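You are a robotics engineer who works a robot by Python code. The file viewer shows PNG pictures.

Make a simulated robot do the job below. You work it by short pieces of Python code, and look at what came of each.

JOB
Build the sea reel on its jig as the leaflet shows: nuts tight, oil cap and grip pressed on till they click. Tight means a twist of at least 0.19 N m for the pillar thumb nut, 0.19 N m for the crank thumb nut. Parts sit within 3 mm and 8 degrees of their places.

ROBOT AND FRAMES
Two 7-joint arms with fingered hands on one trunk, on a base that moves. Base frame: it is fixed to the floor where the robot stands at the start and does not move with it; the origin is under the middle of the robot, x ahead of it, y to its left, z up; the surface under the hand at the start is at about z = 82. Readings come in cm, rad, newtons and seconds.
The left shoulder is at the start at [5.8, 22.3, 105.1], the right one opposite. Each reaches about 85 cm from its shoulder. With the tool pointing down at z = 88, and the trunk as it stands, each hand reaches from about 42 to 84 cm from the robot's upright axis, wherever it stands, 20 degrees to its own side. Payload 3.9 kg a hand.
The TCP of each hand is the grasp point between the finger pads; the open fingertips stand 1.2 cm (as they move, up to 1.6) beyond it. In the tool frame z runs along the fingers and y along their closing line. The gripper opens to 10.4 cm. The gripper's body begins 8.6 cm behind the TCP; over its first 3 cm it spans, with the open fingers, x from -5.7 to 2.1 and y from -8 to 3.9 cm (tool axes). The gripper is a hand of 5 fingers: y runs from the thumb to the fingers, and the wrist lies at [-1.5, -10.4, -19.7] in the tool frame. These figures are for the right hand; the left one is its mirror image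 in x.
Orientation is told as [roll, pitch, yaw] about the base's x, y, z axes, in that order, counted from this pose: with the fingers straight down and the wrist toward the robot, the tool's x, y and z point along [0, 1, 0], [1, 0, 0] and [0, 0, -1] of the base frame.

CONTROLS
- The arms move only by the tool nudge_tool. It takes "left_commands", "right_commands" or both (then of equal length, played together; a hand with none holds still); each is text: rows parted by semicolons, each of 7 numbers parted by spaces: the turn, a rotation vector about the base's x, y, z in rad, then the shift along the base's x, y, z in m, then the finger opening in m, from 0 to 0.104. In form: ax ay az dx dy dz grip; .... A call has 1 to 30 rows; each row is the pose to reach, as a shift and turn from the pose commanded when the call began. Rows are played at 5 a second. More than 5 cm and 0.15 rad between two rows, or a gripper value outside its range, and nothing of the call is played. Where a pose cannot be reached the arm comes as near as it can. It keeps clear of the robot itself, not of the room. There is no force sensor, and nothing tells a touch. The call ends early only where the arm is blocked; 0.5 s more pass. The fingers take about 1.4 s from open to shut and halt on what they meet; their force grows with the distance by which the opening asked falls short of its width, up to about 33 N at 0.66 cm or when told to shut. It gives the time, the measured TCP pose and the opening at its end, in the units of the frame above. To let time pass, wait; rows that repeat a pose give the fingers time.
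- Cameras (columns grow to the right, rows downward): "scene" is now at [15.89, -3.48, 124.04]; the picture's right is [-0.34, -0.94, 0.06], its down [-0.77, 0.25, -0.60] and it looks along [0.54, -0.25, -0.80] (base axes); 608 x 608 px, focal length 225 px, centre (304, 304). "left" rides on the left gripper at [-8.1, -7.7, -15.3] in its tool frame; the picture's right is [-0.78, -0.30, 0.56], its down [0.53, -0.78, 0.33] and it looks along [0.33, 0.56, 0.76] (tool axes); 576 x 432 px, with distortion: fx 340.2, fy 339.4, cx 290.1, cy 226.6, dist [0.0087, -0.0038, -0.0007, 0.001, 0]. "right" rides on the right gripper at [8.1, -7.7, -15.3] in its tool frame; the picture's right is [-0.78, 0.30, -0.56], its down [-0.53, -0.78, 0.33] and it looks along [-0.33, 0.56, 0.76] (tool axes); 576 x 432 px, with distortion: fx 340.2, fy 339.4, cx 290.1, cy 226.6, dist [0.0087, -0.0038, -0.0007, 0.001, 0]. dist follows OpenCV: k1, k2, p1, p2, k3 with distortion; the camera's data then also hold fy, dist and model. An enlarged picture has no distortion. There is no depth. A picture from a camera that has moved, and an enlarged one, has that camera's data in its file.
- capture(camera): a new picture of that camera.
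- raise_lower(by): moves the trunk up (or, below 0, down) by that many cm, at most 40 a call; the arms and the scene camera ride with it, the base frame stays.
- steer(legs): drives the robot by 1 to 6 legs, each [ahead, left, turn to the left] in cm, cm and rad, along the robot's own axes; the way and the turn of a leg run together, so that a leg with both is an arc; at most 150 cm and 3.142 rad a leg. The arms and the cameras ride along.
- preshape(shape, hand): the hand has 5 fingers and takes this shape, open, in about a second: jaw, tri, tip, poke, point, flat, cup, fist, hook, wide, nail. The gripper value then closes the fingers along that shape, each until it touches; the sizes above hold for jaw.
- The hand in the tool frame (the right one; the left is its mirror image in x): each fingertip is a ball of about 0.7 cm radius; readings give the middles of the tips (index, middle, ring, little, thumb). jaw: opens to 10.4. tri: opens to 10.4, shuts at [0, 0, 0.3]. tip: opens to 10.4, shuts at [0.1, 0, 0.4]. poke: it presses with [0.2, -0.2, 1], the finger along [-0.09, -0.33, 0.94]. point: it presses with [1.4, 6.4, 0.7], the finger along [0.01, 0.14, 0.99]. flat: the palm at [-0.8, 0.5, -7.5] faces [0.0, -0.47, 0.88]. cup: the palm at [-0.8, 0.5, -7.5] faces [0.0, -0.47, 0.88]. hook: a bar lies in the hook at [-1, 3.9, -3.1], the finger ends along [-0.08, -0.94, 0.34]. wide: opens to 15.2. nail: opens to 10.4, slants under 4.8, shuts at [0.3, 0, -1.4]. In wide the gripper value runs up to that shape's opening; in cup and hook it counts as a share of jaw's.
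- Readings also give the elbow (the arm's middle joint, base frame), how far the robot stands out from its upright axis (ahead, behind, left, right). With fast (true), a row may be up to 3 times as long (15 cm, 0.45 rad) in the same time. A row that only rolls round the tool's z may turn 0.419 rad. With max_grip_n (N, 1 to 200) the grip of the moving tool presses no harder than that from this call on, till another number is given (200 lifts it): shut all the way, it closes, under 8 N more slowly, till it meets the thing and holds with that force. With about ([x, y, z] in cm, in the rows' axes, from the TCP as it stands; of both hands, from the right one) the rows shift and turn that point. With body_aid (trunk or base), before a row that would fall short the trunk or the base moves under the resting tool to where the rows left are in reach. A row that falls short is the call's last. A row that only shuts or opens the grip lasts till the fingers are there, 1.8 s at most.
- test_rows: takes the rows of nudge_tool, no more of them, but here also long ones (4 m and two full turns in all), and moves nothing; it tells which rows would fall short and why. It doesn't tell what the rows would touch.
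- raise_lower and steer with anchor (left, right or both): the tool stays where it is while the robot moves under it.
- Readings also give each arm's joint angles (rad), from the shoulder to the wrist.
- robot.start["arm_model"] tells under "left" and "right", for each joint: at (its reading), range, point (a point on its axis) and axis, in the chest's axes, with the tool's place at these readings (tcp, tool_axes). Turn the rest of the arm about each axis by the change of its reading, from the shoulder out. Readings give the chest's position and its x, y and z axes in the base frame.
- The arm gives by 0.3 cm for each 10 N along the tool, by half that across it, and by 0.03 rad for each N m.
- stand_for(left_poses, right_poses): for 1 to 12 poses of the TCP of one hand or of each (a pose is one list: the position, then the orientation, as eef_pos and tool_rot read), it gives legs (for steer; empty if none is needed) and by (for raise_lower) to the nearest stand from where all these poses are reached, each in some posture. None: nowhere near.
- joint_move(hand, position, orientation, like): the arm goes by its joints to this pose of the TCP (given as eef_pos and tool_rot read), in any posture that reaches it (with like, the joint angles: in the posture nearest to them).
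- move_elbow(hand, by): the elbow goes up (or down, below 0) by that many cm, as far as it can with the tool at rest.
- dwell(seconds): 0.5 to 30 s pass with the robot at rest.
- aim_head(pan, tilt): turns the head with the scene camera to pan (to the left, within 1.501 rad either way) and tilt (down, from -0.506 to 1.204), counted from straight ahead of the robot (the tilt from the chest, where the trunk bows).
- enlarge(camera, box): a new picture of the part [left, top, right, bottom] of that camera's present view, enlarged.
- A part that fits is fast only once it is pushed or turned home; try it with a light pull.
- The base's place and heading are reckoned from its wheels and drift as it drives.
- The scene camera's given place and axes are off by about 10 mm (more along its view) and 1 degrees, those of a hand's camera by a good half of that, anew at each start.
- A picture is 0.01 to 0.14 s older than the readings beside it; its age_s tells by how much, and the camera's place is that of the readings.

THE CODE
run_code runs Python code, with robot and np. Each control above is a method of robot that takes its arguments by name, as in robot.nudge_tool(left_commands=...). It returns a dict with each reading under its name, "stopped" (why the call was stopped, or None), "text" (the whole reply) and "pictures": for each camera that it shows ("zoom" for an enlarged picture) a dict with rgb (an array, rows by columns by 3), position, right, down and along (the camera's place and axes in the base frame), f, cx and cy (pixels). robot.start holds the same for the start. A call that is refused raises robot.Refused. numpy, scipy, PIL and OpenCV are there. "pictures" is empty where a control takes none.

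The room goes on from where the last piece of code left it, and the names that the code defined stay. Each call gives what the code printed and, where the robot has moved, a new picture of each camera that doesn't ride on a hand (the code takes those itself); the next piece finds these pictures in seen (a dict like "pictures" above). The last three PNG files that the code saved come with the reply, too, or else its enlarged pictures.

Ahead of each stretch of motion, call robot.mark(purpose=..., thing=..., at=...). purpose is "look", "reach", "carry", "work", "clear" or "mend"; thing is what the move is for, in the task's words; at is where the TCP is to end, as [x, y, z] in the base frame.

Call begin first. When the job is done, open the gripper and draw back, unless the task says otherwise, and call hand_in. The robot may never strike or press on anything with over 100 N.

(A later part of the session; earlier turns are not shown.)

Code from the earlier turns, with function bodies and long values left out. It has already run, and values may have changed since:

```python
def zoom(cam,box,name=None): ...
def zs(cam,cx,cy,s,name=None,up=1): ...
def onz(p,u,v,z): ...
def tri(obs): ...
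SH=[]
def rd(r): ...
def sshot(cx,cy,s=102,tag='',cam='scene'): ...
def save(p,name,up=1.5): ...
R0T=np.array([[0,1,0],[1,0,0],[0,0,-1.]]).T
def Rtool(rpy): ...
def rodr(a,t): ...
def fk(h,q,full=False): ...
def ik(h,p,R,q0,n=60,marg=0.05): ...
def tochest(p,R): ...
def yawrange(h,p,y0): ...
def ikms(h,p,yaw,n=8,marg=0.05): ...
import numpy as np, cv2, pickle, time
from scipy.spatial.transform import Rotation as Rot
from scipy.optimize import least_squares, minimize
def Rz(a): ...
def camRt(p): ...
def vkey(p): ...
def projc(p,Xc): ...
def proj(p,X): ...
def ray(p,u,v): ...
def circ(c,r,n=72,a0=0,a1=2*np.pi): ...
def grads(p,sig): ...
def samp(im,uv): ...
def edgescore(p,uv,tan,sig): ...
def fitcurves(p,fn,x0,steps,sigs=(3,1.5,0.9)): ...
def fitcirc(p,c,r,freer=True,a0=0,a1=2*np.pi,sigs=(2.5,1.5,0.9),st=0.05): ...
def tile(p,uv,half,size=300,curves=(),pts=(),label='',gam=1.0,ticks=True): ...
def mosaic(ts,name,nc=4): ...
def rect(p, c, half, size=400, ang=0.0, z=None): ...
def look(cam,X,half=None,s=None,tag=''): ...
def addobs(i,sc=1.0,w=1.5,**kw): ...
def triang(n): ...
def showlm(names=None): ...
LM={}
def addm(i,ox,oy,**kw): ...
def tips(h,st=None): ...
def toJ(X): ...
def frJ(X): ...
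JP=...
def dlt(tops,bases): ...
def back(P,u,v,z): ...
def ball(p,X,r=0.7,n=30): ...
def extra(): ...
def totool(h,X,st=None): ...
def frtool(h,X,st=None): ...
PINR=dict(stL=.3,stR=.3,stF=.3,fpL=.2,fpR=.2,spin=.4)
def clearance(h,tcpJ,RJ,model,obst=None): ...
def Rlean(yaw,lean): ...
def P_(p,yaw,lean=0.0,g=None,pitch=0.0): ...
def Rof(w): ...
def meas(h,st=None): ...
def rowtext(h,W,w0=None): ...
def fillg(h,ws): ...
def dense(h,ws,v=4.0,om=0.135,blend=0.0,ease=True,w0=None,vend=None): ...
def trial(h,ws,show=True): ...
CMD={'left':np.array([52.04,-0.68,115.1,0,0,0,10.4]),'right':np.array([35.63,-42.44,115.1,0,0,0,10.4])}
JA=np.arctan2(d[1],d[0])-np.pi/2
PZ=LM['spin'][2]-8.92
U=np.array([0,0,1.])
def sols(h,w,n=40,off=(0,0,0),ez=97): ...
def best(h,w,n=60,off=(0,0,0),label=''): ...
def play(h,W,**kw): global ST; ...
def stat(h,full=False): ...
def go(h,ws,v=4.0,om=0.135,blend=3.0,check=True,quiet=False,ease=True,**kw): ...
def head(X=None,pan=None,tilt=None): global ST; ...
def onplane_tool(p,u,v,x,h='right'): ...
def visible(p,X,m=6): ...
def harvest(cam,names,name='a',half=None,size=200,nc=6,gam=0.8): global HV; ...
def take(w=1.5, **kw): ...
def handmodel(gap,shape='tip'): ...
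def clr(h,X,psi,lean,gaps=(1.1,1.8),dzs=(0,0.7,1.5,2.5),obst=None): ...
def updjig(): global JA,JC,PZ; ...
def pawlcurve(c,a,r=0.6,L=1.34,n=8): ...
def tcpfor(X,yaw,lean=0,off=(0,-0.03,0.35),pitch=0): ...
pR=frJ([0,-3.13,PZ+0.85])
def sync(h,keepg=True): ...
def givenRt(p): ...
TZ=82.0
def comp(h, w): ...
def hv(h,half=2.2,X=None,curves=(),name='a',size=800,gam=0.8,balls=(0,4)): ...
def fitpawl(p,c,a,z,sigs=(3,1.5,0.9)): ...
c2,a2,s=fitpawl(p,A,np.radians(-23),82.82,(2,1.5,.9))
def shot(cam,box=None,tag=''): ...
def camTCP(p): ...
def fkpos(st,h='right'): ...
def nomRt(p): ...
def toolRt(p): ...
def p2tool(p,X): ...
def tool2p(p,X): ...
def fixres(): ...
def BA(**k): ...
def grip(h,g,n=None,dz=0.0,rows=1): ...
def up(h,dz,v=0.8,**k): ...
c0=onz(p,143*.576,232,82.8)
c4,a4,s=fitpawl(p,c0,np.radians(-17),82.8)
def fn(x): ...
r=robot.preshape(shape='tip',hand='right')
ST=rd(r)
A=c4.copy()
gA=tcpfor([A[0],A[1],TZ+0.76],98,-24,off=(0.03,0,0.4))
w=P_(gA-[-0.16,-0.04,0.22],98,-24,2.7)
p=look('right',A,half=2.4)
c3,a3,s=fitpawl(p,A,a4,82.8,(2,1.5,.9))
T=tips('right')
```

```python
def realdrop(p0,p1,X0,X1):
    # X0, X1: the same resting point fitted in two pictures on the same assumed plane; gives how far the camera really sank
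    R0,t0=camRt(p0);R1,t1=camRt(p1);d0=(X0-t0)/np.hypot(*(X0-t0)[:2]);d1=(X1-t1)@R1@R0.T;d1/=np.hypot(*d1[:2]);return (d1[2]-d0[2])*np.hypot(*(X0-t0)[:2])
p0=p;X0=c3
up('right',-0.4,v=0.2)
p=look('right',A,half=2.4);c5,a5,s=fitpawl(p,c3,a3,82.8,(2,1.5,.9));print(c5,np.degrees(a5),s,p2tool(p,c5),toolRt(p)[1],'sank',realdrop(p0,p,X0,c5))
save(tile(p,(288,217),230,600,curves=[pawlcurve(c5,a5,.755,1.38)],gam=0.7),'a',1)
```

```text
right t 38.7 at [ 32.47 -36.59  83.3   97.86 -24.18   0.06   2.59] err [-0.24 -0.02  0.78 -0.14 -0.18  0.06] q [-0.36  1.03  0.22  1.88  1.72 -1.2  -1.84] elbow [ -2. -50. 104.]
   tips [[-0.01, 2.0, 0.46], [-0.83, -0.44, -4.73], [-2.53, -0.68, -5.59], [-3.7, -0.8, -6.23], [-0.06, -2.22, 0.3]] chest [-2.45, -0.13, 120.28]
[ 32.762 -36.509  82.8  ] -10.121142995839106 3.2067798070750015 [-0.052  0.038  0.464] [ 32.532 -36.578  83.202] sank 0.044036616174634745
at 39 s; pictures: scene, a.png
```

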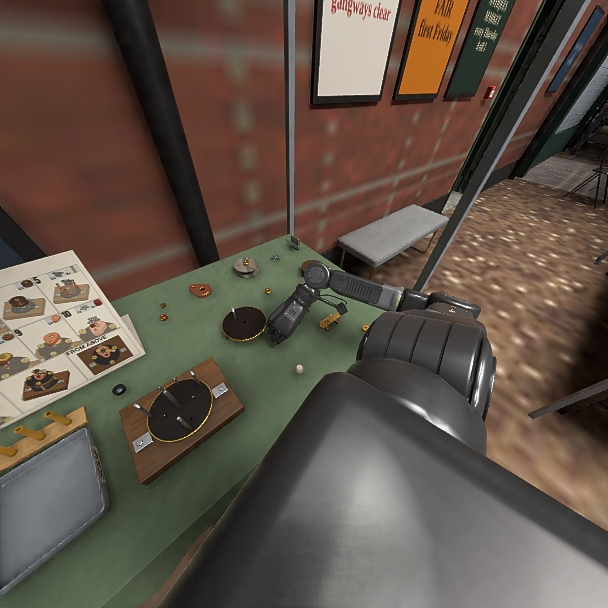

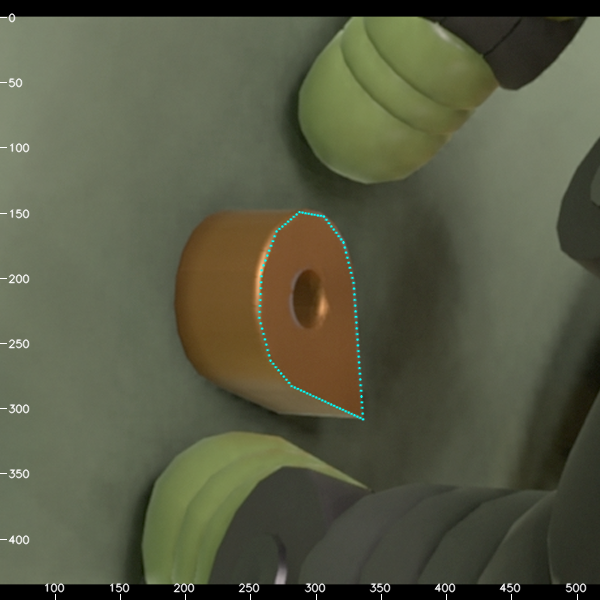

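```python
up('right',0.47,v=0.3,quiet=True)
grip('right',0,4,rows=3)
pa=look('right',A,half=1.0);T=np.array(ST['right_fingertips'])
c6,a6,s=fitpawl(pa,c5,a5,82.8,(2,1.5,.9));print(c6,np.degrees(a6),s,p2tool(pa,c6))
robot.mark(purpose='carry',thing='pawl',at=list(pR))
up('right',0.5,v=0.25)
pb=shot('right',pa['box'])
mosaic([tile(q,(288,217),217,500,gam=0.7) for q in (pa,pb)],'a')
```

```text
right t 40.8 at [ 32.57 -36.35  83.24  97.92 -24.01  -0.06   0.72] err [-0.14  0.22  0.25 -0.08 -0.01 -0.06] q [-0.36  1.03  0.22  1.88  1.72 -1.21 -1.84] elbow [ -3. -51. 104.]
   tips [[0.09, 1.14, 0.49], [-0.9, -0.39, -4.79], [-2.48, -0.69, -5.59], [-3.63, -0.82, -6.23], [0.02, -1.34, 0.33]] chest [-2.33, -0.23, 120.1]
[ 32.57  -36.467  82.8  ] -6.871862202098427 2.5136267539518307 [ 0.185 -0.006  0.361]
right t 41.9 at [ 32.55 -36.64  83.79  97.92 -24.01   0.06   0.77] err [-0.16 -0.07  0.3  -0.08 -0.01  0.06] q [-0.37  1.03  0.24  1.9   1.72 -1.21 -1.83] elbow [ -3. -51. 104.]
   tips [[0.01, 0.78, 0.29], [-0.9, -0.23, -5.45], [-2.55, -0.64, -6.21], [-3.58, -0.73, -6.83], [0.11, -0.98, 0.24]] chest [-2.31, -0.24, 120.1]
at 42 s; pictures: scene, a.png
```

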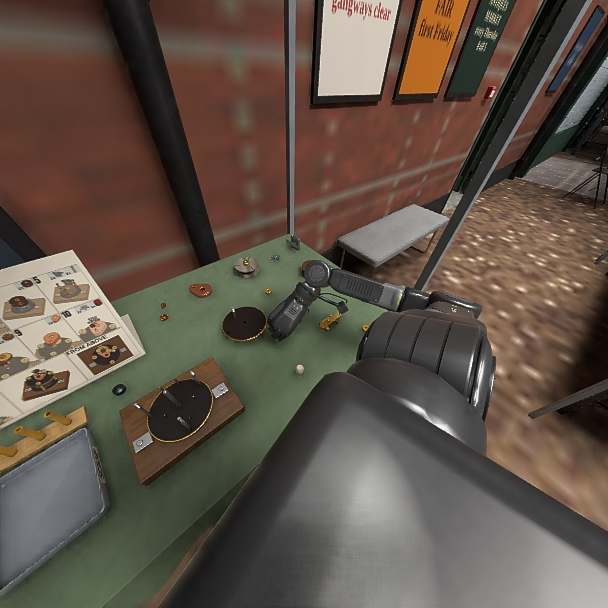

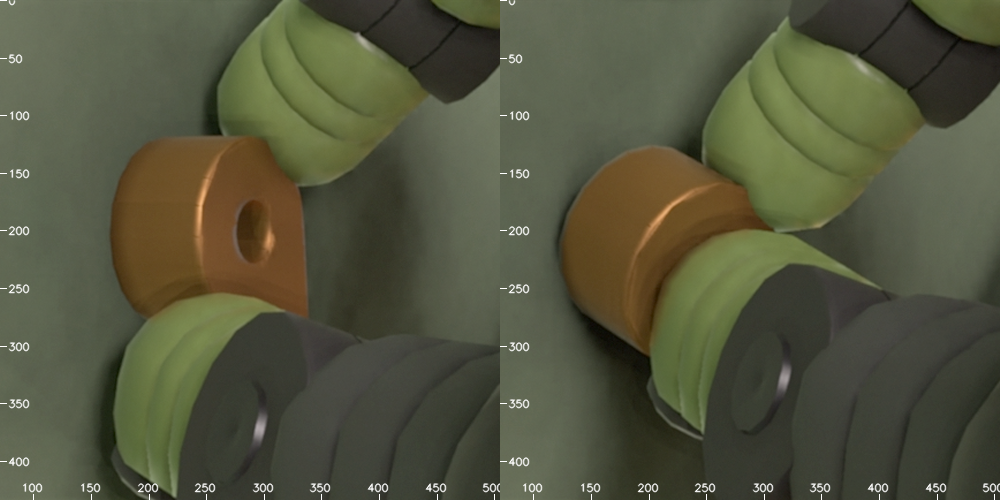

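```python
robot.mark(purpose='mend',thing='pawl',at=list(gA))
w=CMD['right'].copy()
play('right',[P_(w[:3],98,-24,1.5),P_(w[:3],98,-24,2.8),P_(w[:3]+0.6*U,98,-24,3.0),P_(w[:3]+1.4*U,98,-24,3.2)],max_grip_n=200)
r=robot.preshape(shape='nail',hand='right');ST=rd(r);CMD['right'][6]=10.4
grip('right',2.7,rows=2)
pb=shot('right');pc=look('right',frtool('right',[0,-0.5,-2.5]),half=5.5);T=tips('right')
save(tile(pc,(288,217),288,1000,curves=[ball(pc,t) for t in T],gam=0.6)[120:880],'a',1);print(pc['id'])
```

```text
right t 47.0 at [ 32.52 -36.45  85.04  97.86 -23.95   0.11   2.64] err [-0.19  0.12  0.15 -0.14  0.05  0.11] q [-0.38  1.06  0.27  1.92  1.75 -1.21 -1.8 ] elbow [ -3. -51. 105.]
   tips [[0.23, 2.05, -1.42], [-0.89, -0.36, -4.67], [-2.48, -0.7, -5.62], [-3.58, -0.77, -6.25], [0.21, -2.12, -1.54]] chest [-2.29, -0.29, 120.05]
95
at 47 s; pictures: scene, a.png
```

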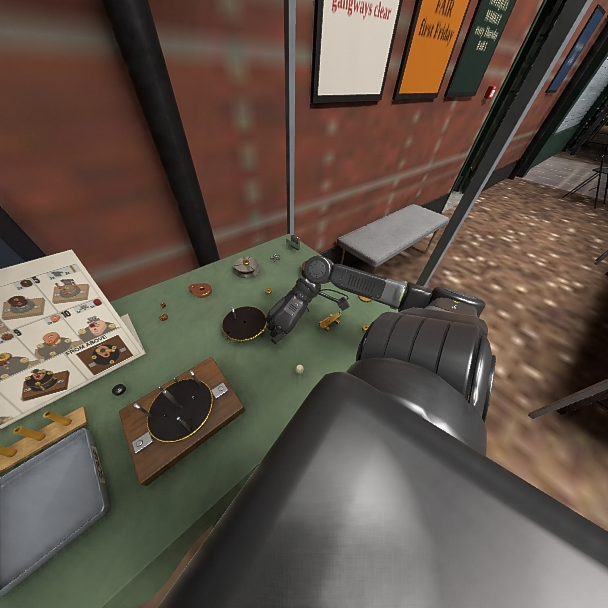

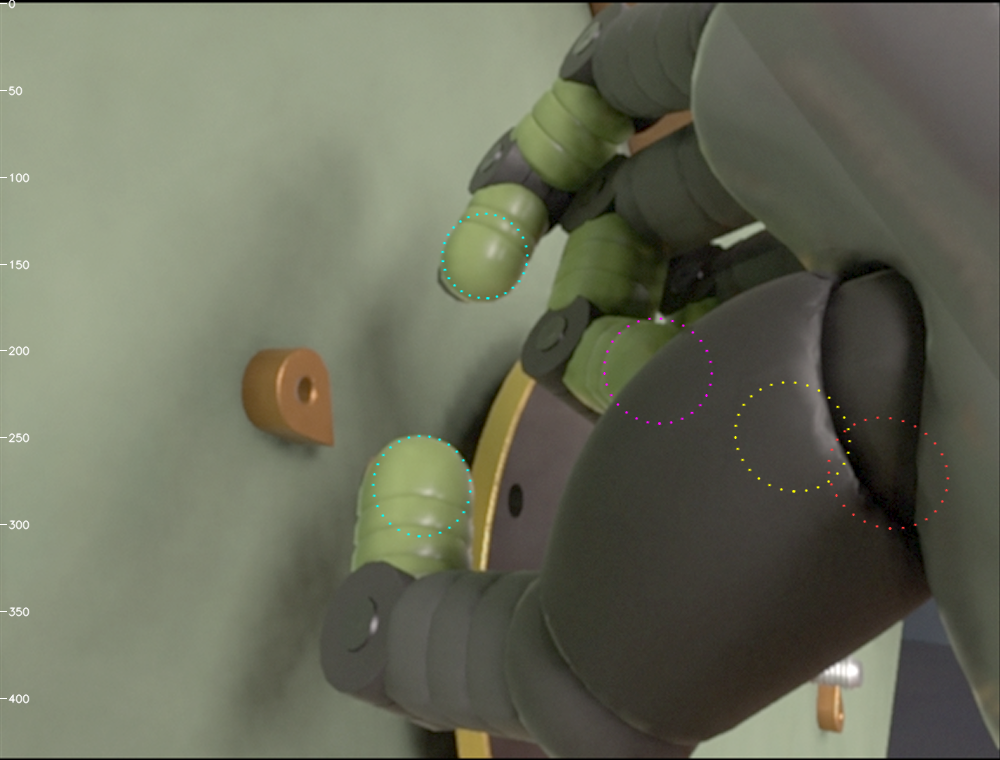

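```python
def onplane_tool(p,u,v,x):
    o,d=ray(p,u,v);R,t=toolRt(p);o=(o-t)@R;d=d@R;return (o+d*(x-o[0])/d[0]).round(2)
for n,(u,v,x) in dict(tIP=(207,358,0.95),iDIP=(285,88.5,0.95),iPIP=(337,21,1.3),mDIP=(317,192,-0.3),tMCP=(350,385,0.1)).items():print(n,onplane_tool(pc,u,v,x))
def nailmodel(gap):
    d=(gap-2.7)/2
    iT=(0.22,2.05+d,-1.42);iD=(0.3,3.55+d*.9,-2.15);iP=(0.65,4.9+d*.6,-4.2);iM=(1.1,3.15,-7.9)
    tT=(0.17,-2.12-d,-1.52);tI=(0.15,-4.3-d*.95,-2.3);tM=(0.1,-4.4-d*.55,-5.4);tC=(0,-3.4,-9)
    C=[(iT,iD,0.72),(iD,iP,0.8),(iP,iM,0.9),(tT,tI,0.8),(tI,tM,0.88),((0,-4.1-d*.4,-6.3),tC,1.35)]
    P0,r0=handmodel(1.5);pts=[];rs=[]
    for a,b,r in C:
        for t in np.linspace(0,1,9):pts.append(np.array(a)*(1-t)+np.array(b)*t);rs.append(r)
    return np.vstack([pts,P0[54:]]),np.r_[rs,r0[54:]]
def clearance(h,tcpJ,RJ,model,obst=None):
    P,rs=model;P=P*[1 if h=='right' else -1,1,1];W=P@RJ.T+tcpJ;best=(9,None)
    for n,r in (obst or PINR).items():
        x,y,z=JP[n];d=np.hypot(np.maximum(np.hypot(W[:,0]-x,W[:,1]-y)-r,0),np.maximum(W[:,2]-z,0))-rs
        if d.min()<best[0]:best=(d.min(),n+str(d.argmin()//9))
    d=(W[:,2]-rs)[54:].min()
    if d<best[0]:best=(d,'plate')
    return best
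def clrn(h,X,psi,lean,gaps=(1.5,2.1),dzs=(0,0.7,1.5,2.5),obst=None):
    R=Rlean(np.radians(psi),np.radians(lean));tcp=np.array(X)-R@[0.2 if h=='right' else -0.2,0,-1.47]
    return min(clearance(h,tcp+[0,0,dz],R,nailmodel(g),obst) for dz in dzs for g in gaps)
LE=(-55,-45,-38,-31,-24,-17,-10,-5,0,5);print(LE)
for pin,psis in (('ppR',(110,120,130,175,183,190,197,204,211,218,225,235,245)),('ppL',(-38,-31,-24,-17,-10,0,45,55,168,175,182,189,196,203))):
    print(pin)
    for psi in psis: print(psi,''.join('%5.1f%-7s'%clrn('right',[*JP[pin][:2],1.2],psi,l) for l in LE))
```

```text
tIP [ 0.95 -4.4  -2.28]
iDIP [ 0.95  3.56 -2.03]
iPIP [ 1.3   4.7  -4.22]
mDIP [-0.3   0.44 -3.02]
tMCP [ 0.1  -4.69 -5.84]
(-55, -45, -38, -31, -24, -17, -10, -5, 0, 5)
ppR
110  -0.2stF2    -0.8spin12  -0.8spin9   -0.8spin9   -0.8spin9   -0.8spin9   -0.8spin6   -0.8spin6   -0.8spin6   -0.9stR5   
120  -0.2stR3    -0.6spin12  -0.8spin12  -0.8spin10  -0.8spin9   -0.8spin9   -0.8spin9   -0.6spin7   -1.0stR5    -1.1stR5   
130  -0.7stR3    -0.7stR3    -0.8spin13  -0.8spin12  -0.8spin12  -0.8spin10  -0.8spin10  -1.0stR5    -1.1stR5    -0.8stR3   
175   0.3stR14    0.3stR5     0.1stR5    -0.1spin13  -0.7spin13  -0.8spin13  -0.7spin13  -0.8spin18  -0.8spin10  -1.0spin17 
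183   0.1stR14    0.5stR5     0.3stR5    -0.1spin13  -0.6spin13  -0.8spin13  -0.8spin14  -0.7spin14  -0.8spin11  -1.0spin17 
190   0.0stR14    0.5stR8     0.6spin13   0.0spin13  -0.5spin13  -0.8spin14  -0.8spin14  -0.8spin14  -0.8spin11  -0.9spin17 
197  -0.0stR8     0.4stR8     0.6spin13   0.1spin13  -0.3spin14  -0.6spin14  -0.8spin14  -0.8spin14  -0.8spin11  -0.8spin11 
204  -0.1stR8     0.4stR8     0.4stR16    0.2stR16   -0.1spin14  -0.5spin14  -0.8spin14  -0.6spin14  -0.6spin11  -0.6spin17 
211  -0.1stR8     0.3stR17    0.2stR16    0.0stR16    0.1stR15   -0.3spin14  -0.5spin14  -0.3spin14  -0.2spin11  -0.4spin17 
218  -0.0stR8     0.1stR17   -0.0stR16   -0.2stR16   -0.1stR15   -0.1spin14  -0.1spin14   0.1spin11  -0.0spin17  -0.2stF12  
225  -0.2fpR4    -0.1stR17   -0.2stR16   -0.4stR16   -0.3stR15   -0.2stR15    0.3spin14   0.4spin11   0.1spin17  -0.1stF19  
235  -0.2fpR4    -0.3stR17   -0.3stR16   -0.6stR16   -0.4stR15   -0.5stR15    0.0stR15    0.4spin17   0.1spin5   -0.5spin5  
245  -0.2fpR5    -0.4stR17   -0.4stR16   -0.8stR16   -0.5stR15   -0.7stR15   -0.2stR15    0.1spin5   -0.5spin5   -1.0spin5  
ppL
-38  -0.4fpL2    -0.5fpL2    -0.5fpL2    -0.8spin13  -0.8spin13  -0.8spin10  -1.1spin18  -0.9spin18  -1.2spin17  -1.1spin17 
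-31   0.2fpL2    -0.1stL17   -0.3stL16   -0.7spin13  -0.8spin13  -0.6spin13  -1.1spin18  -1.2spin18  -1.1spin17  -1.2spin17 
-24   0.2stL18   -0.3stL17   -0.3stL16   -0.6stL16   -0.8spin13  -0.8spin13  -1.0spin18  -1.2spin18  -0.9spin17  -1.2spin17 
-17   0.2stL18   -0.4stL17   -0.4stL16   -0.8stL16   -0.8spin13  -0.8spin13  -0.7spin18  -0.9spin18  -0.9spin18  -1.2spin17 
-10   0.2stL9    -0.4stL17   -0.3stL16   -0.8stL16   -0.8spin13  -0.8spin13  -0.6spin13  -0.9spin18  -0.9spin18  -1.2spin17 
0  -0.2stL9    -0.2stL9    -0.2stL17   -0.5stL16   -0.6spin13  -0.8spin13  -0.8spin14  -0.7spin18  -0.8spin10  -1.0spin17 
45  -0.8stL9    -0.8stL6    -0.8stL6    -0.8stL6    -0.8stL6    -0.8stL6    -0.8stL1    -0.8stL1    -0.8stL1    -0.9stL2   
55  -0.7stL12   -0.8stL9    -0.8stL9    -0.8stL6    -0.8stL6    -0.8stL6    -0.8stL6    -0.8stL6    -0.7stL1    -0.8stL1   
168  -0.9stR16   -0.6stR15   -0.8spin17  -0.8spin16  -0.9spin16  -1.0spin15  -0.6spin15  -0.3stL14   -0.3stL11   -0.2stL11  
175  -1.2stR15   -0.6stR15   -1.2spin17  -1.0spin16  -1.1spin16  -1.2spin15  -0.7spin15  -0.0spin15   0.1stL11    0.1stL11  
182  -0.8stR15   -0.7spin18  -1.2spin17  -1.1spin16  -1.2spin16  -1.2spin15  -0.8spin15  -0.0spin15   0.4stL11    0.5stL11  
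189  -0.5spin19  -0.8spin18  -1.2spin17  -1.1spin16  -1.0spin16  -1.2spin15  -0.7spin15  -0.0spin15   0.6stL5     0.2stL5   
196  -0.6spin19  -0.8spin18  -1.2spin17  -1.2spin16  -1.1spin16  -1.2spin15  -0.8spin15  -0.2spin15   0.2stL5    -0.2stL5   
203  -0.7spin19  -1.1spin18  -1.2spin17  -1.1spin16  -1.1spin16  -1.2spin15  -0.8spin15  -0.2spin15  -0.2stL5    -0.6stL5
at 47 s; pictures: none, as the robot has not moved
```

```python
c0=onz(pc,307*.576,222.5,82.85);p=look('right',c0,half=0.1);c4,a4,s=fitpawl(p,c0,np.radians(-10),82.85);print(c0,c4,np.degrees(a4),s)
LE=(-13,-11,-9,-7,-5,-3)
for psi in (213,216,219,222,225,228,231): print(psi,''.join('%5.2f%-7s'%clrn('right',[*JP['ppR'][:2],1.2],psi,l,gaps=(1.5,1.9)) for l in LE))
NO=(0.2,-0.03,-1.47);TZ=82.15
A=c4.copy();yA=np.degrees(a4)+135;gA=tcpfor([A[0],A[1],TZ+0.9],yA,-7,NO);print(gA,yA)
pR=tcpfor(frJ([0,-3.13,PZ+1.2]),209,-7,NO)
trial('right',[P_(gA,yA,-7),P_(gA+10*U,yA+10,-7),P_(pR+[1,-8,13],180,-7),P_(pR+10*U,209,-7),P_(pR,209,-7),P_(pR+[0.5,0.5,-0.5],214,-7)])
```

```text
[ 32.59  -36.479  82.85 ] [ 32.532 -36.529  82.85 ] -8.84955915427358 3.111895614346056
213 -0.40spin14 -0.39spin14 -0.34spin14 -0.26spin14 -0.15spin14 -0.15spin11 
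216 -0.27spin14 -0.24spin14 -0.18spin14 -0.09spin14 -0.00spin11 -0.02spin11 
219 -0.13spin14 -0.09spin14 -0.02spin14  0.07spin14  0.11spin11  0.11spin11 
222  0.01spin14  0.06spin14  0.14spin14  0.23spin14  0.23spin11  0.24spin11 
225  0.06stR15   0.21stR15   0.30spin14  0.35spin11  0.36spin11  0.25spin17 
228  0.01stR15   0.17stR15   0.34stR15   0.47spin11  0.39spin17  0.27spin17 
231 -0.06stR15   0.09stR15   0.27stR15   0.45stR15   0.40spin17  0.29spin17 
[ 32.819 -36.282  81.615] 126.15044084572642
every row is in reach
at 47 s; pictures: scene, 276_zoom.png
```

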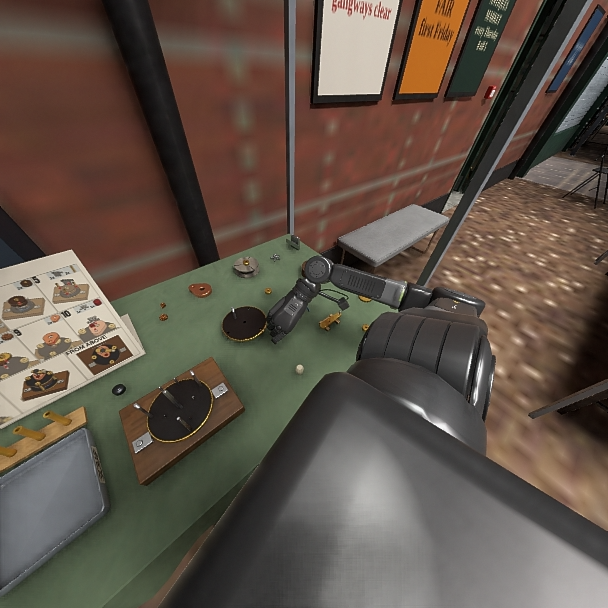

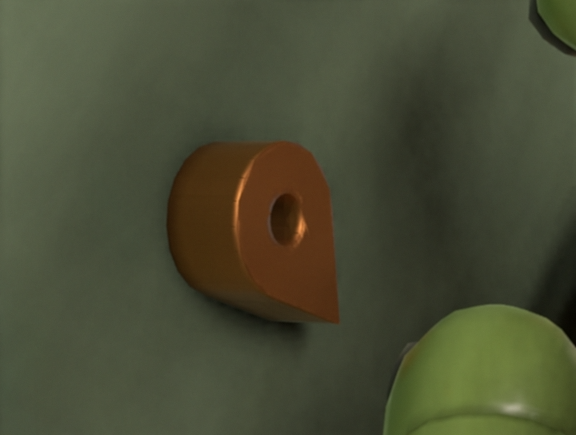

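```python
yA=126;gA=tcpfor([A[0],A[1],TZ+0.9],yA,-6,NO)
robot.mark(purpose='mend',thing='pawl',at=list(gA))
go('right',[comp('right',P_(gA+1.4*U,yA,-6,2.7))],v=1.5,om=0.11)
def zfit(p,c,a):
    c,a,s=fitpawl(p,c,a,c[2],(2,1.5,.9));return c,a,s
p=look('right',A,half=1.0);c5,a5,s=zfit(p,np.r_[A[:2],82.9],a4);print(c5,np.degrees(a5),s,p2tool(p,c5),toolRt(p)[1])
save(tile(p,(288,217),217,500,curves=[pawlcurve(c5,a5,.755,1.38)],gam=0.7),'a',1)
```

```text
right t 48.8 at [ 32.83 -36.36  83.13 126.05  -5.9   -0.23   2.64] err [-0.16  0.06  0.27 -0.09  0.15 -0.11] q [ 0.32  1.02 -0.35  1.61  1.68 -1.75 -1.96] elbow [  9. -50. 104.]
   tips [[0.23, 2.05, -1.42], [-0.89, -0.36, -4.67], [-2.48, -0.7, -5.62], [-3.58, -0.77, -6.25], [0.21, -2.12, -1.54]] chest [-2.2, -0.24, 120.15]
[ 32.424 -36.492  82.9  ] -9.455380813458728 2.960197608345039 [0.459 0.184 0.141] [ 32.89  -36.381  83.087]
at 49 s; pictures: scene, a.png
```

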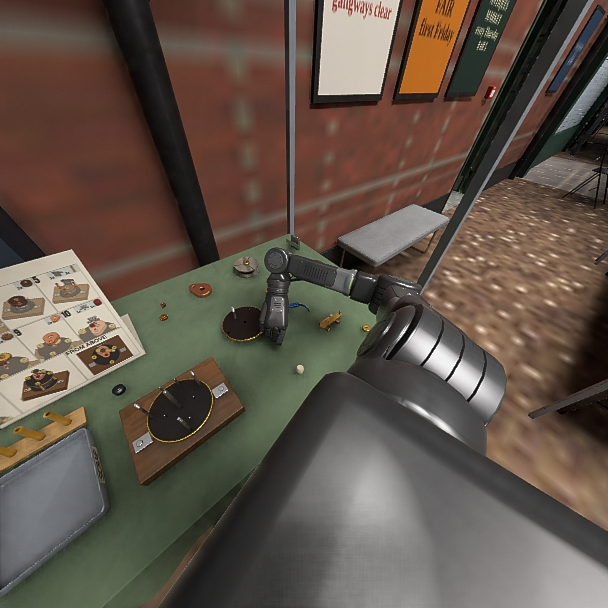

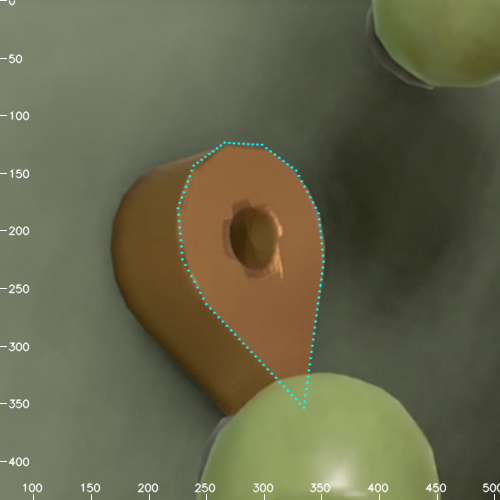

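```python
Rt,tt=toolRt(p);pinch=tt+Rt@NO;d=np.r_[(np.array([32.46,-36.5])-pinch[:2]),0];print(d,pinch)
w=CMD['right'].copy();w[:3]+=d;w1=w.copy();w1[2]-=0.5;w[2]-=(pinch[2]-(TZ+0.9))+0.25
go('right',[w1,w],v=0.5,blend=0)
pa=look('right',A,half=1.0);c6,a6,s=zfit(pa,c5,a5);print(c6,np.degrees(a6),s,p2tool(pa,c6),toolRt(pa)[1])
grip('right',0,5,rows=2)
pb=shot('right',pa['box'])
mosaic([tile(q,(288,217),217,500,gam=0.7) for q in (pa,pb)],'a')
```

```text
[-0.167  0.115  0.   ] [ 32.627 -36.615  84.528]
right t 50.1 at [ 32.66 -36.3   81.39 125.94  -5.9   -0.23   2.64] err [-0.16  0.    0.26 -0.2   0.15 -0.11] q [ 0.3   1.   -0.37  1.59  1.66 -1.72 -1.98] elbow [  9. -50. 103.]
   tips [[0.23, 2.05, -1.42], [-0.89, -0.36, -4.67], [-2.48, -0.7, -5.62], [-3.58, -0.77, -6.25], [0.21, -2.12, -1.54]] chest [-2.23, -0.23, 120.15]
[ 32.497 -36.547  82.9  ] -10.15993359107918 3.205552720102247 [ 0.158 -0.059 -1.557] [ 32.719 -36.309  81.368]
right t 51.4 at [ 32.67 -36.32  81.35 125.94  -5.9   -0.23   1.2 ] err [-0.15 -0.02  0.22 -0.2   0.15 -0.11] q [ 0.3   1.   -0.37  1.59  1.66 -1.72 -1.98] elbow [  9. -50. 103.]
   tips [[0.42, 1.19, -1.38], [-0.93, -0.3, -4.88], [-2.49, -0.68, -5.82], [-3.69, -0.81, -6.4], [0.28, -1.51, -1.48]] chest [-2.21, -0.24, 120.15]
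at 51 s; pictures: scene, a.png
```

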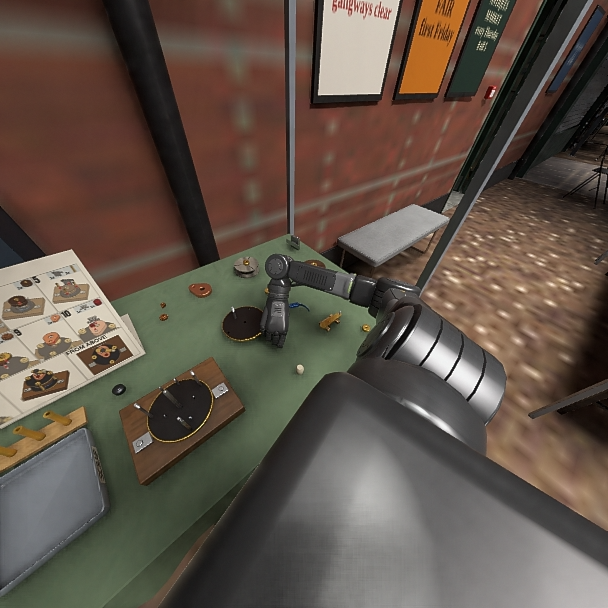

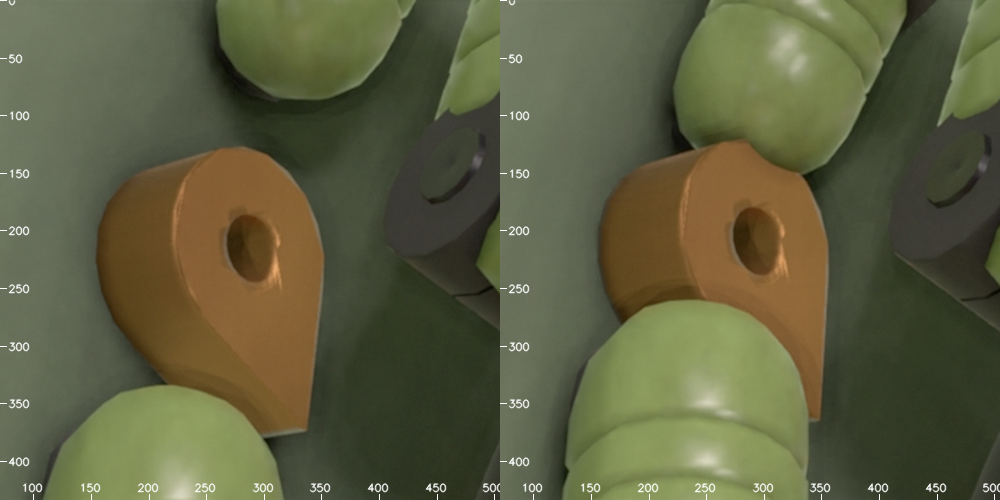

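```python
w=CMD['right'].copy();w[6]=2.4;w1=w.copy();w1[2]-=0.22;w2=w.copy();w2[2]-=0.45
play('right',[w,w1,w2]);stat('right',True)
pc=shot('right',pa['box']);c7,a7,s=zfit(pc,c6,a6);print(c7,np.degrees(a7),s,'sank',realdrop(pa,pc,c6,c7))
grip('right',0,5,rows=2)
pb=shot('right',pa['box'])
mosaic([tile(q,(288,217),217,500,gam=0.7) for q in (pc,pb)],'a')
```

```text
right t 53.3 at [ 32.62 -36.28  81.14 125.94  -6.02  -0.34   2.23] err [-0.2   0.02  0.46 -0.2   0.03 -0.23] q [ 0.3   1.   -0.37  1.58  1.66 -1.72 -1.99] elbow [  8. -50. 103.]
   tips [[0.28, 1.72, -1.58], [-0.88, -0.38, -5.29], [-2.53, -0.65, -5.98], [-3.58, -0.77, -6.59], [0.21, -1.59, -1.66]] chest [-2.3, -0.07, 120.09]
[ 32.375 -36.707  82.9  ] -5.395387628676527 3.3831526003245163 sank 0.16231370421933655
right t 54.2 at [ 32.7  -36.21  81.21 125.99  -6.02  -0.34   1.78] err [-0.12  0.09  0.53 -0.15  0.03 -0.23] q [ 0.3   1.   -0.37  1.58  1.66 -1.72 -1.99] elbow [  8. -50. 103.]
   tips [[0.28, 1.51, -1.55], [-0.92, -0.35, -5.58], [-2.56, -0.5, -6.39], [-3.67, -0.62, -6.88], [0.14, -1.3, -1.55]] chest [-2.31, -0.04, 120.09]
at 54 s; pictures: scene, a.png
```

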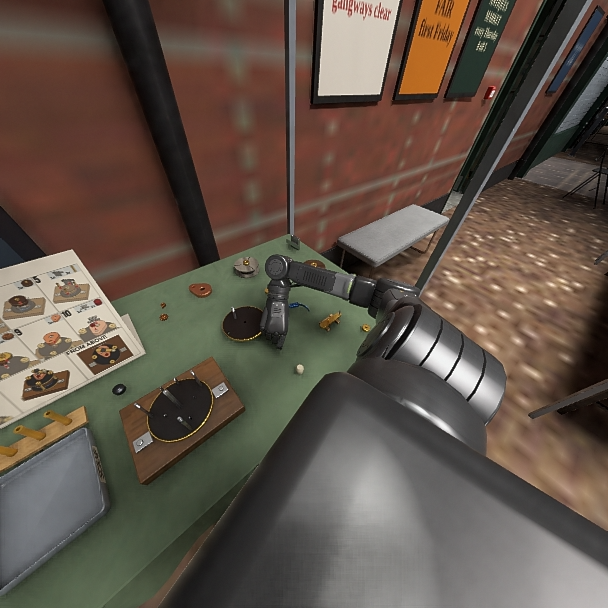

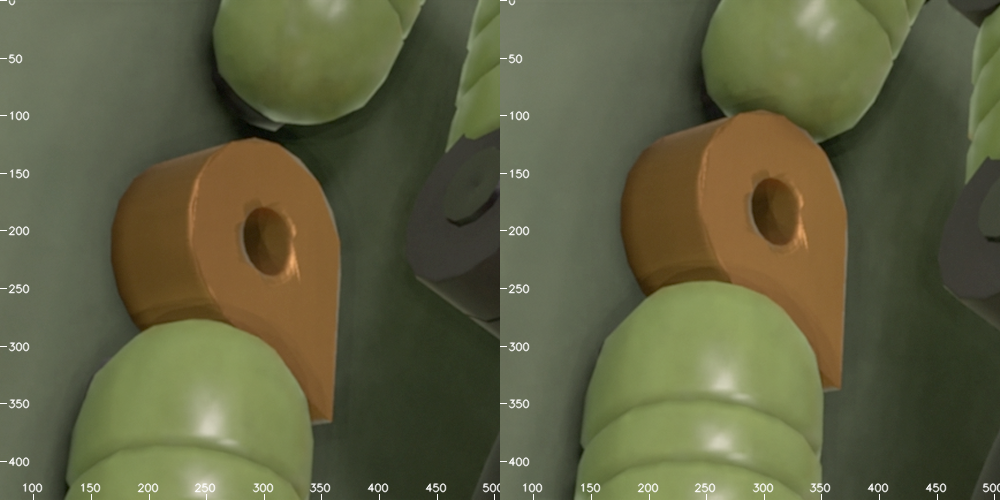

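```python
robot.mark(purpose='carry',thing='pawl',at=list(pR))
w=CMD['right'].copy();play('right',[w+np.r_[0,0,z,0,0,0,0] for z in (0.8,1.6,2.4)]);stat('right',True)
pc=shot('right',pa['box']);pd=look('right',frtool('right',[0,0,-1]),half=3)
mosaic([tile(q,(288,217),217,500,gam=0.7) for q in (pc,pd)],'a')
```

```text
right t 55.3 at [ 32.73 -36.36  83.14 125.99  -5.96  -0.17   1.4 ] err [-0.09 -0.06  0.06 -0.15  0.09 -0.06] q [ 0.31  1.02 -0.35  1.62  1.69 -1.74 -1.95] elbow [  9. -50. 104.]
   tips [[0.29, 1.44, -1.47], [-0.91, -0.31, -5.42], [-2.58, -0.57, -6.16], [-3.49, -0.77, -6.68], [0.29, -1.35, -1.5]] chest [-2.35, -0.28, 120.05]
at 55 s; pictures: scene, a.png
```

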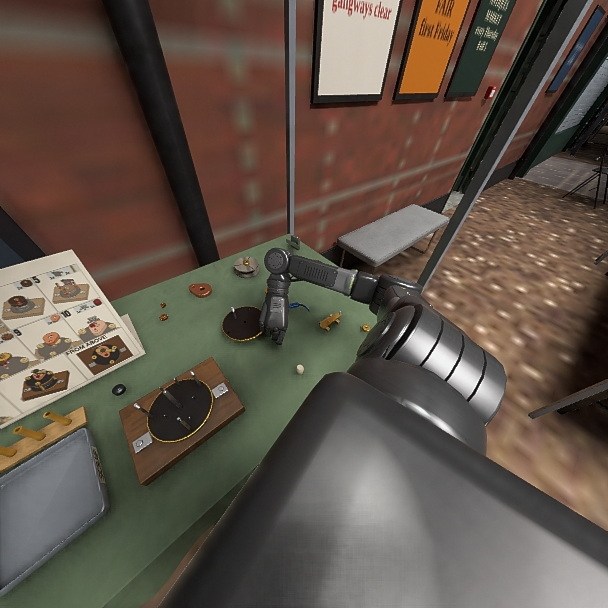

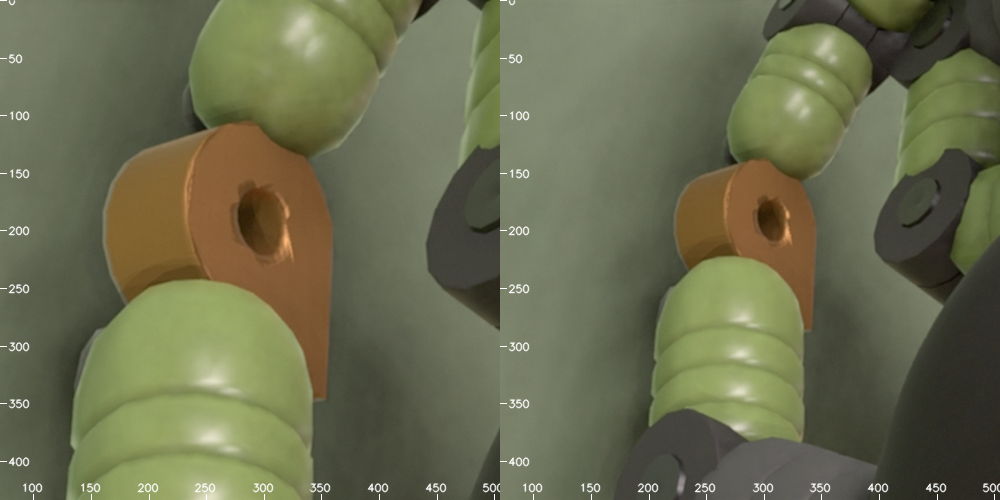

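```python
lib5=r'''
def seg(a,b,d=0.04):
    a=np.array(a,float);b=np.array(b,float);n=max(2,int(np.linalg.norm(b-a)/d));t=(np.arange(n)+0.5)[:,None]/n;return a+(b-a)*t,np.tile((b-a)/np.linalg.norm(b-a),(n,1))
def prism_edges(V,z0,z1,eye,d=0.04,top=True,bottom=True,sharp=40):
    # V counter-clockwise; eye in the part's frame
    V=np.array(V,float);n=len(V);E=[];N=[];vis=[]
    for i in range(n):
        a,b=V[i],V[(i+1)%n];e=b-a;nn=np.array([e[1],-e[0]])/np.linalg.norm(e);N.append(nn);vis.append(nn@(eye[:2]-a)>0)
        if top:E.append(seg([*a,z1],[*b,z1],d))
        if bottom and vis[-1]:E.append(seg([*a,z0],[*b,z0],d))
    for i in range(n):
        if vis[i]!=vis[i-1] or (vis[i] and N[i]@N[i-1]<np.cos(np.radians(sharp))):E.append(seg([*V[i],z0],[*V[i],z1],d))
    return E
def ring(c,r,d=0.04,a0=0,a1=2*np.pi):
    n=max(8,int(abs(a1-a0)*r/d));a=a0+(a1-a0)*(np.arange(n)+.5)/n;return np.array(c,float)+r*np.stack([np.cos(a),np.sin(a),0*a],1),np.stack([-np.sin(a),np.cos(a),0*a],1)
def cyl_edges(c,r,z0,z1,eye,d=0.04,top=True,bottom=True):
    v=eye[:2]-np.array(c);b=np.arctan2(v[1],v[0]);h=np.arccos(min(1,r/np.linalg.norm(v)));E=[]
    if top:E.append(ring([*c,z1],r,d))
    if bottom:E.append(ring([*c,z0],r,d,b-h,b+h))
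    for s in (-1,1):
        q=np.array(c)+r*np.array([np.cos(b+s*h),np.sin(b+s*h)]);E.append(seg([*q,z0],[*q,z1],d))
    return E
def ngon(r,n=12,a0=0): return [(r*np.cos(a0+2*np.pi*k/n),r*np.sin(a0+2*np.pi*k/n)) for k in range(n)]
def occluded(eye,W,caps):
    m=np.zeros(len(W),bool);D=W-eye;L=np.linalg.norm(D,axis=1);D=D/L[:,None]
    for a,b,r in caps:
        for t in np.linspace(0,1,max(1,int(np.linalg.norm(np.array(b)-a)/0.25)+1)):
            c=np.array(a)*(1-t)+np.array(b)*t-eye;s=D@c;dd=c@c-s*s;m|=(dd<r*r)&(s-np.sqrt(np.maximum(r*r-dd,0))<L)
    return m
def fingercaps(p,h=None,mg=0.08):
    h=h or p['cam'];st=p['st'];T=np.array(st[h+'_fingertips']);nail=st[h+'_shape']=='nail';C=[]
    js=[0] if st[h+'_shape'] in('tip','nail') else [0,1] if st[h+'_shape']=='tri' else [0,1,2,3]
    for j in js:C.append((T[j],T[j]+([0,1.5,-.7] if nail else [0,1.4,-2.5]),0.72+mg))
    C.append((T[4],T[4]+([0,-2.2,-.8] if nail else [0,-1.05,-1.95]),0.85+mg));C.append((C[-1][1],C[-1][1]+[0,-0.5,-3.2],0.95+mg))
    f=(lambda X:tool2p(p,X)) if p['cam']==h else (lambda X:frtool(h,X,st))
    return [(f(a),f(b),r) for a,b,r in C]
def fitpose(views,model,R0,t0,sd,sigs=(3,1.8,1.0),caps=None,rng_=9,iters=3):
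    # views: pictures; model(eye)->edges in the part's frame; pose about R0,t0; sd: priors (x,y,z cm; rx,ry,rz deg), 0 = fixed
    if isinstance(views,dict):views=[views]
    sd=np.r_[sd[:3],np.radians(sd[3:6])];free=sd>0;x=np.zeros(6)
    def pose(x):return Rot.from_rotvec(x[3:]).as_matrix()@R0,np.array(t0)+x[:3]
    for rg,sig in zip((rng_,rng_*0.6,4,3,2.5),(2.0,1.5,1.1,0.9,0.9)):
        R,t=pose(x);data=[]
        for p in views:
            Rc,tc=camRt(p);E=model((tc-t)@R);P=np.vstack([e[0] for e in E]);Tn=np.vstack([e[1] for e in E]);W=P@R.T+t
            cp=(caps(p) if callable(caps) else caps) or [];uv=proj(p,W);H,Wd=p['rgb'].shape[:2]
            ok=~occluded(tc,W,cp)&(uv[:,0]>4)&(uv[:,0]<Wd-5)&(uv[:,1]>4)&(uv[:,1]<H-5);P=P[ok];W=W[ok];uv=uv[ok]
            if not len(P):continue
            tg=proj(p,W+0.01*Tn[ok]@R.T)-uv;n=np.stack([-tg[:,1],tg[:,0]],1);n/=np.linalg.norm(n,axis=1)[:,None]+1e-12
            s=np.arange(-rg,rg+.01,0.25);Q=uv[:,None,:]+s[None,:,None]*n[:,None,:];gx,gy=grads(p,sig)
            sm=lambda im:cv2.remap(im,Q[...,0].astype(np.float32),Q[...,1].astype(np.float32),cv2.INTER_LINEAR)
            G=np.linalg.norm(sm(gx)*n[:,None,:1]+sm(gy)*n[:,None,1:],axis=2);k=np.argmax(G*np.exp(-0.5*(s/(0.8*rg))**2),1)
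            g=G[np.arange(len(k)),k];wt=np.clip(g/4,0,1)*(k>0)*(k<len(s)-1);data.append((p,P,uv+s[k][:,None]*n,n,wt))
        def res(y):
            z=np.zeros(6);z[free]=y;R,t=pose(z);r=np.concatenate([((proj(p,P@R.T+t)-q)*n).sum(1)*wt for p,P,q,n,wt in data])
            c=max(1.0,rg/4);r=np.sign(r)*np.sqrt(c*c*np.log1p(r*r/c/c));return np.r_[r/3.0,y/sd[free]]
        r=least_squares(res,x[free],x_scale=sd[free]);x[free]=r.x
    R,t=pose(x);e=np.concatenate([(((proj(p,P@R.T+t)-q)*n).sum(1))[wt>0.3] for p,P,q,n,wt in data]);S=np.zeros(6);S[free]=np.sqrt(np.diag(np.linalg.inv(r.jac.T@r.jac)));S[3:]*=57.3
    return dict(R=R,t=t,pts=[P@R.T+t for p,P,q,n,wt in data],views=[d[0] for d in data],q=(round(float(np.median(np.abs(e))),2) if len(e) else 9,len(e),sum(len(d[1]) for d in data)),sd=S)
def eul(R): return Rot.from_matrix(R).as_euler('xyz',degrees=True)
def showfit(F,name='a',size=500,half=None,gam=0.7,step=2,extra=()):
    ts=[]
    for p,P in zip(F['views'],F['pts']):
        uv=proj(p,P);c=(uv.min(0)+uv.max(0))/2;ts.append(tile(p,c,half or 0.5*(uv.max(0)-uv.min(0)).max()*1.25+10,size,curves=[P[::step]]+list(extra),gam=gam))
    print('t',F['t'].round(2),'rpy',eul(F['R']).round(1),'q',F['q'],'sd',F['sd'].round(2))
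    if name:mosaic(ts,name,3)
    return ts
def inhand(p,F):
    R,t=toolRt(p);return R.T@F['R'],R.T@(F['t']-t)
def fromhand(p,G):
    R,t=toolRt(p);return R@G[0],R@G[1]+t
def wfromR(R,yaw0):
    e=eul(R@R0T.T);return e[2]+360*np.round((yaw0-e[2])/360),e[0],e[1]
def handfor(G,Rp,tp,yaw0,g=None):
    R=Rp@G[0].T;t=np.array(tp)-R@G[1];y,l,pt=wfromR(R,yaw0);return P_(t,y,l,g,pt)
'''
open('lib5.py','w').write(lib5);exec(lib5)
PAWLV=[(1.38,0)]+[(.755*np.cos(t),.755*np.sin(t)) for t in np.radians(np.arange(60,301,30))]
def Mpawl(eye): return prism_edges(PAWLV,0,0.85,eye)+[ring([0,0,0.83],0.22)]
# check of the model on the pawl as it lay
F=fitpose([SH[96],SH[97]],Mpawl,Rz(a4),np.r_[c4[:2],82.0],[.3,.3,.3,0,0,10],caps=fingercaps,rng_=12);showfit(F,None)
F=fitpose(pa,Mpawl,Rz(a6),np.r_[c6[:2],82.05],[.3,.3,.3,5,5,10],caps=fingercaps);t1=showfit(F,None);G0=inhand(pa,F);print(G0[1])
R,t=fromhand(pc,G0);F=fitpose(pc,Mpawl,R,t,[.2,.2,.15,8,8,10],caps=fingercaps,rng_=16);F=fitpose(pc,Mpawl,F['R'],F['t'],[.2,.2,.1,8,8,10],caps=fingercaps);t2=showfit(F,None);G=inhand(pc,F);print(G[1]);mosaic(t1+t2,'a')
```

```text
t [ 32.43 -36.61  82.14] rpy [ 0.   0.  -9.1] q (0.71, 484, 499) sd [0.   0.01 0.01 0.   0.   0.36]
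t [ 32.5  -36.6   82.09] rpy [  0.5  -1.6 -11.5] q (0.55, 228, 233) sd [0.01 0.05 0.04 0.51 0.53 0.84]
[ 0.264 -0.105 -0.755]
t [ 32.32 -36.64  84.  ] rpy [-0.3 -0.6 -6.2] q (0.48, 177, 180) sd [0.01 0.06 0.06 0.64 0.61 1.03]
[ 0.401 -0.04  -0.981]
at 55 s; pictures: a.png
```

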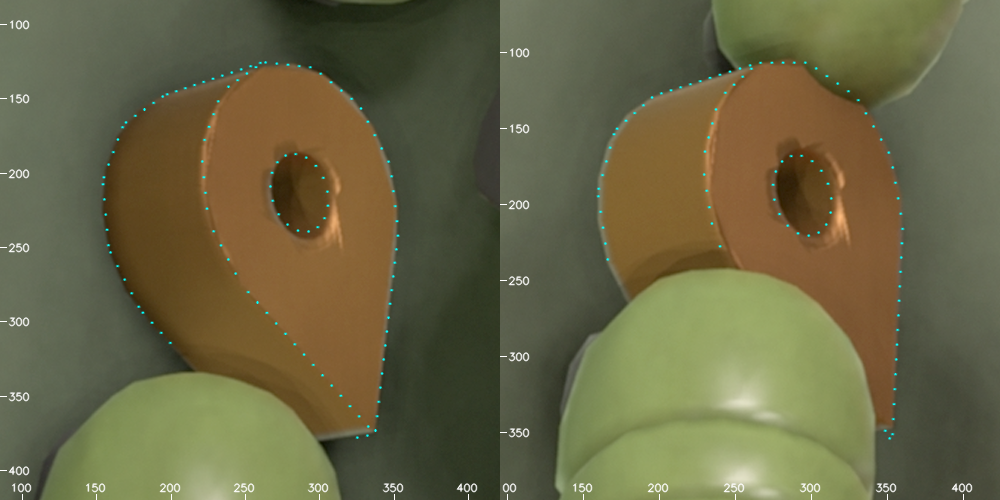

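```python
G=(G[0],np.array([0.31,0.05,-0.81]))
def Jpose(x,y,z,ang=0): return Rz(JA+np.radians(ang)),frJ([x,y,PZ+z])
wP=handfor(G,*Jpose(0,-3.13,0,90),209);print(wP)
robot.mark(purpose='carry',thing='pawl',at=list(wP[:3]))
w=CMD['right'].copy()
go('right',[P_(w[:3]+[0.5,1,9],135,-6),P_(wP[:3]+[0.5,-7,12.5],185,-6)],blend=5)
head(frJ([1,-2,PZ+3]))
save(shot('right'),'b',1.3)
JN=['stR','stL','stF','spin','fpL','fpR','ppR','ppL','spR','spL']
harvest('right',JN+['jTL'],half=45);
```

```text
[ 35.574  -9.385  84.97  208.125  -5.773  -0.723     nan]
right t 57.8 at [ 35.83 -16.25  97.61 184.9   -6.3    0.06   1.22] err [-0.24  0.14  0.14 -0.1  -0.3   0.06] q [ 1.41  0.65 -1.4   1.68  2.03 -1.93 -2.12] elbow [ 29. -41. 115.]
   tips [[0.23, 1.26, -1.46], [-0.91, -0.31, -5.42], [-2.46, -0.65, -6.19], [-3.67, -0.74, -6.68], [0.13, -1.34, -1.52]] chest [-2.19, -0.13, 120.19]
at 59 s; pictures: scene, b.png, a.png
```

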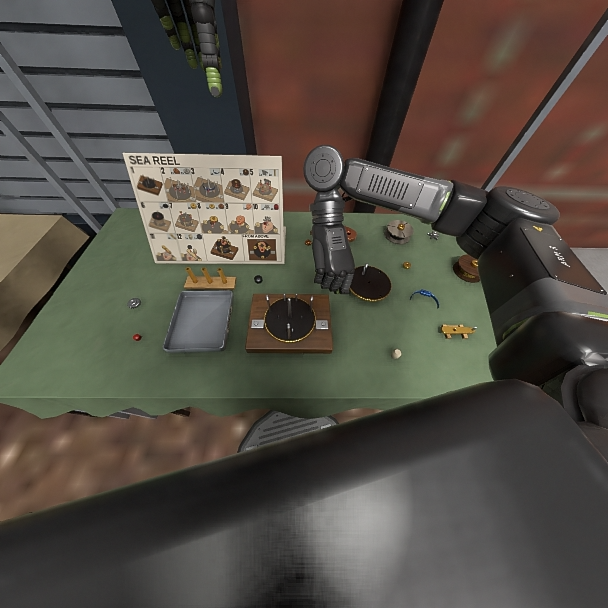

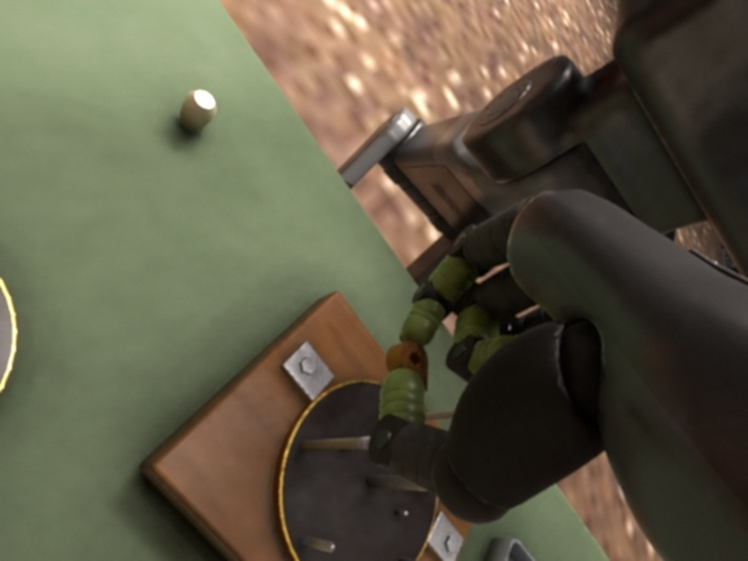

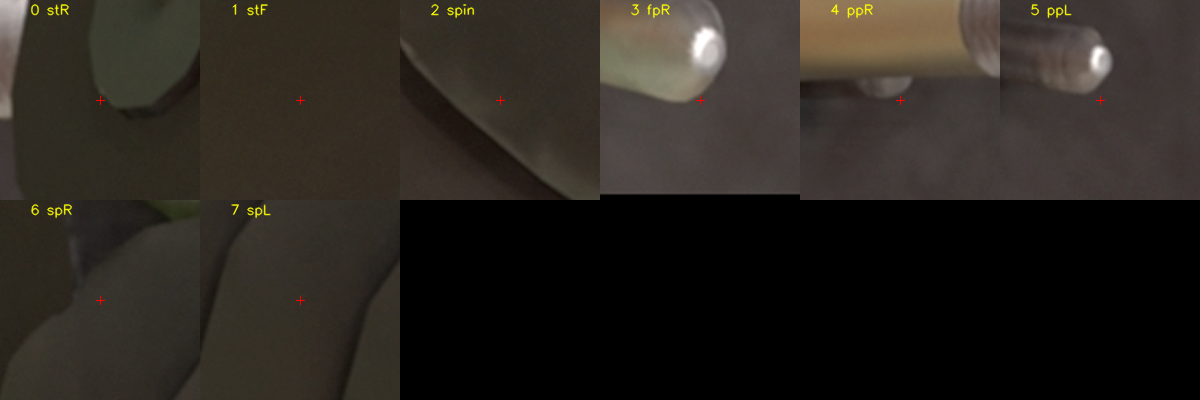

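```python
take(w=2,fpR=(708,47),ppL=(1101,62))
def tiles(cam,X,half,n=2):
    b=shot(cam);SH.pop();R,t=camRt(b);uv=proj(b,X);hp=half*b['f']/((np.array(X)-t)@R)[2];out=[]
    if cam=='scene': return [sshot(uv[0],uv[1],max(101.4,2*hp))]
    x0,x1,y0,y1=max(0,uv[0]-hp),min(576,uv[0]+hp),max(0,uv[1]-hp),min(432,uv[1]+hp);w=max(96,(x1-x0)/n,(y1-y0)/n/0.75)
    nx=int(np.ceil((x1-x0)/w-1e-6));ny=int(np.ceil((y1-y0)/(w*.75)-1e-6))
    for i in range(nx):
        for j in range(ny): out.append(sshot(x0+(i+.5)*(x1-x0)/nx,y0+(j+.5)*(y1-y0)/ny,w,'',cam))
    return out
VR=tiles('right',frJ([0,0,PZ]),11,2);VS=tiles('scene',frJ([0,0,PZ+1]),11);print([p['id'] for p in VR+VS])
mosaic([p['rgb'] for p in VR],'a',2);save(VS[0],'b')
ps=look('scene',[70,24,101],half=1);save(ps,'c')
# wooden block and clamps from the first close view
p=SH[9]
for n,(u,v),z in (('TL',(88,222),-0.75),('TR',(815,196),-0.75),('FL',(3,790),-0.75),('FR',(908,717),-0.75),('cL1',(76,476),0),('cL2',(200,471),0),('cL3',(193,554),0),('cL4',(66,561),0),('cR1',(719,442),0),('cR2',(829,437),0),('cR3',(843,513),0),('cR4',(727,520),0)):print(n,toJ(onz(p,u/1.5,v/1.5,PZ+z))[:2].round(2),end=' ')
print(LM['jTL'][2]-PZ)
```

```text
[110, 111, 112, 113, 114]
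TL [ 8.23 10.9 ] TR [  8.23 -10.91] FL [-8.4  10.77] FR [ -8.35 -10.89] cL1 [-0.63  9.94] cL2 [-0.69  6.82] cL3 [-3.04  6.8 ] cL4 [-3.02  9.88] cR1 [-0.67 -6.87] cR2 [-0.71 -9.92] cR3 [-3.01 -9.95] cR4 [-3.01 -6.83] -1.0188325329673233
at 59 s; pictures: a.png, b.png, c.png
```

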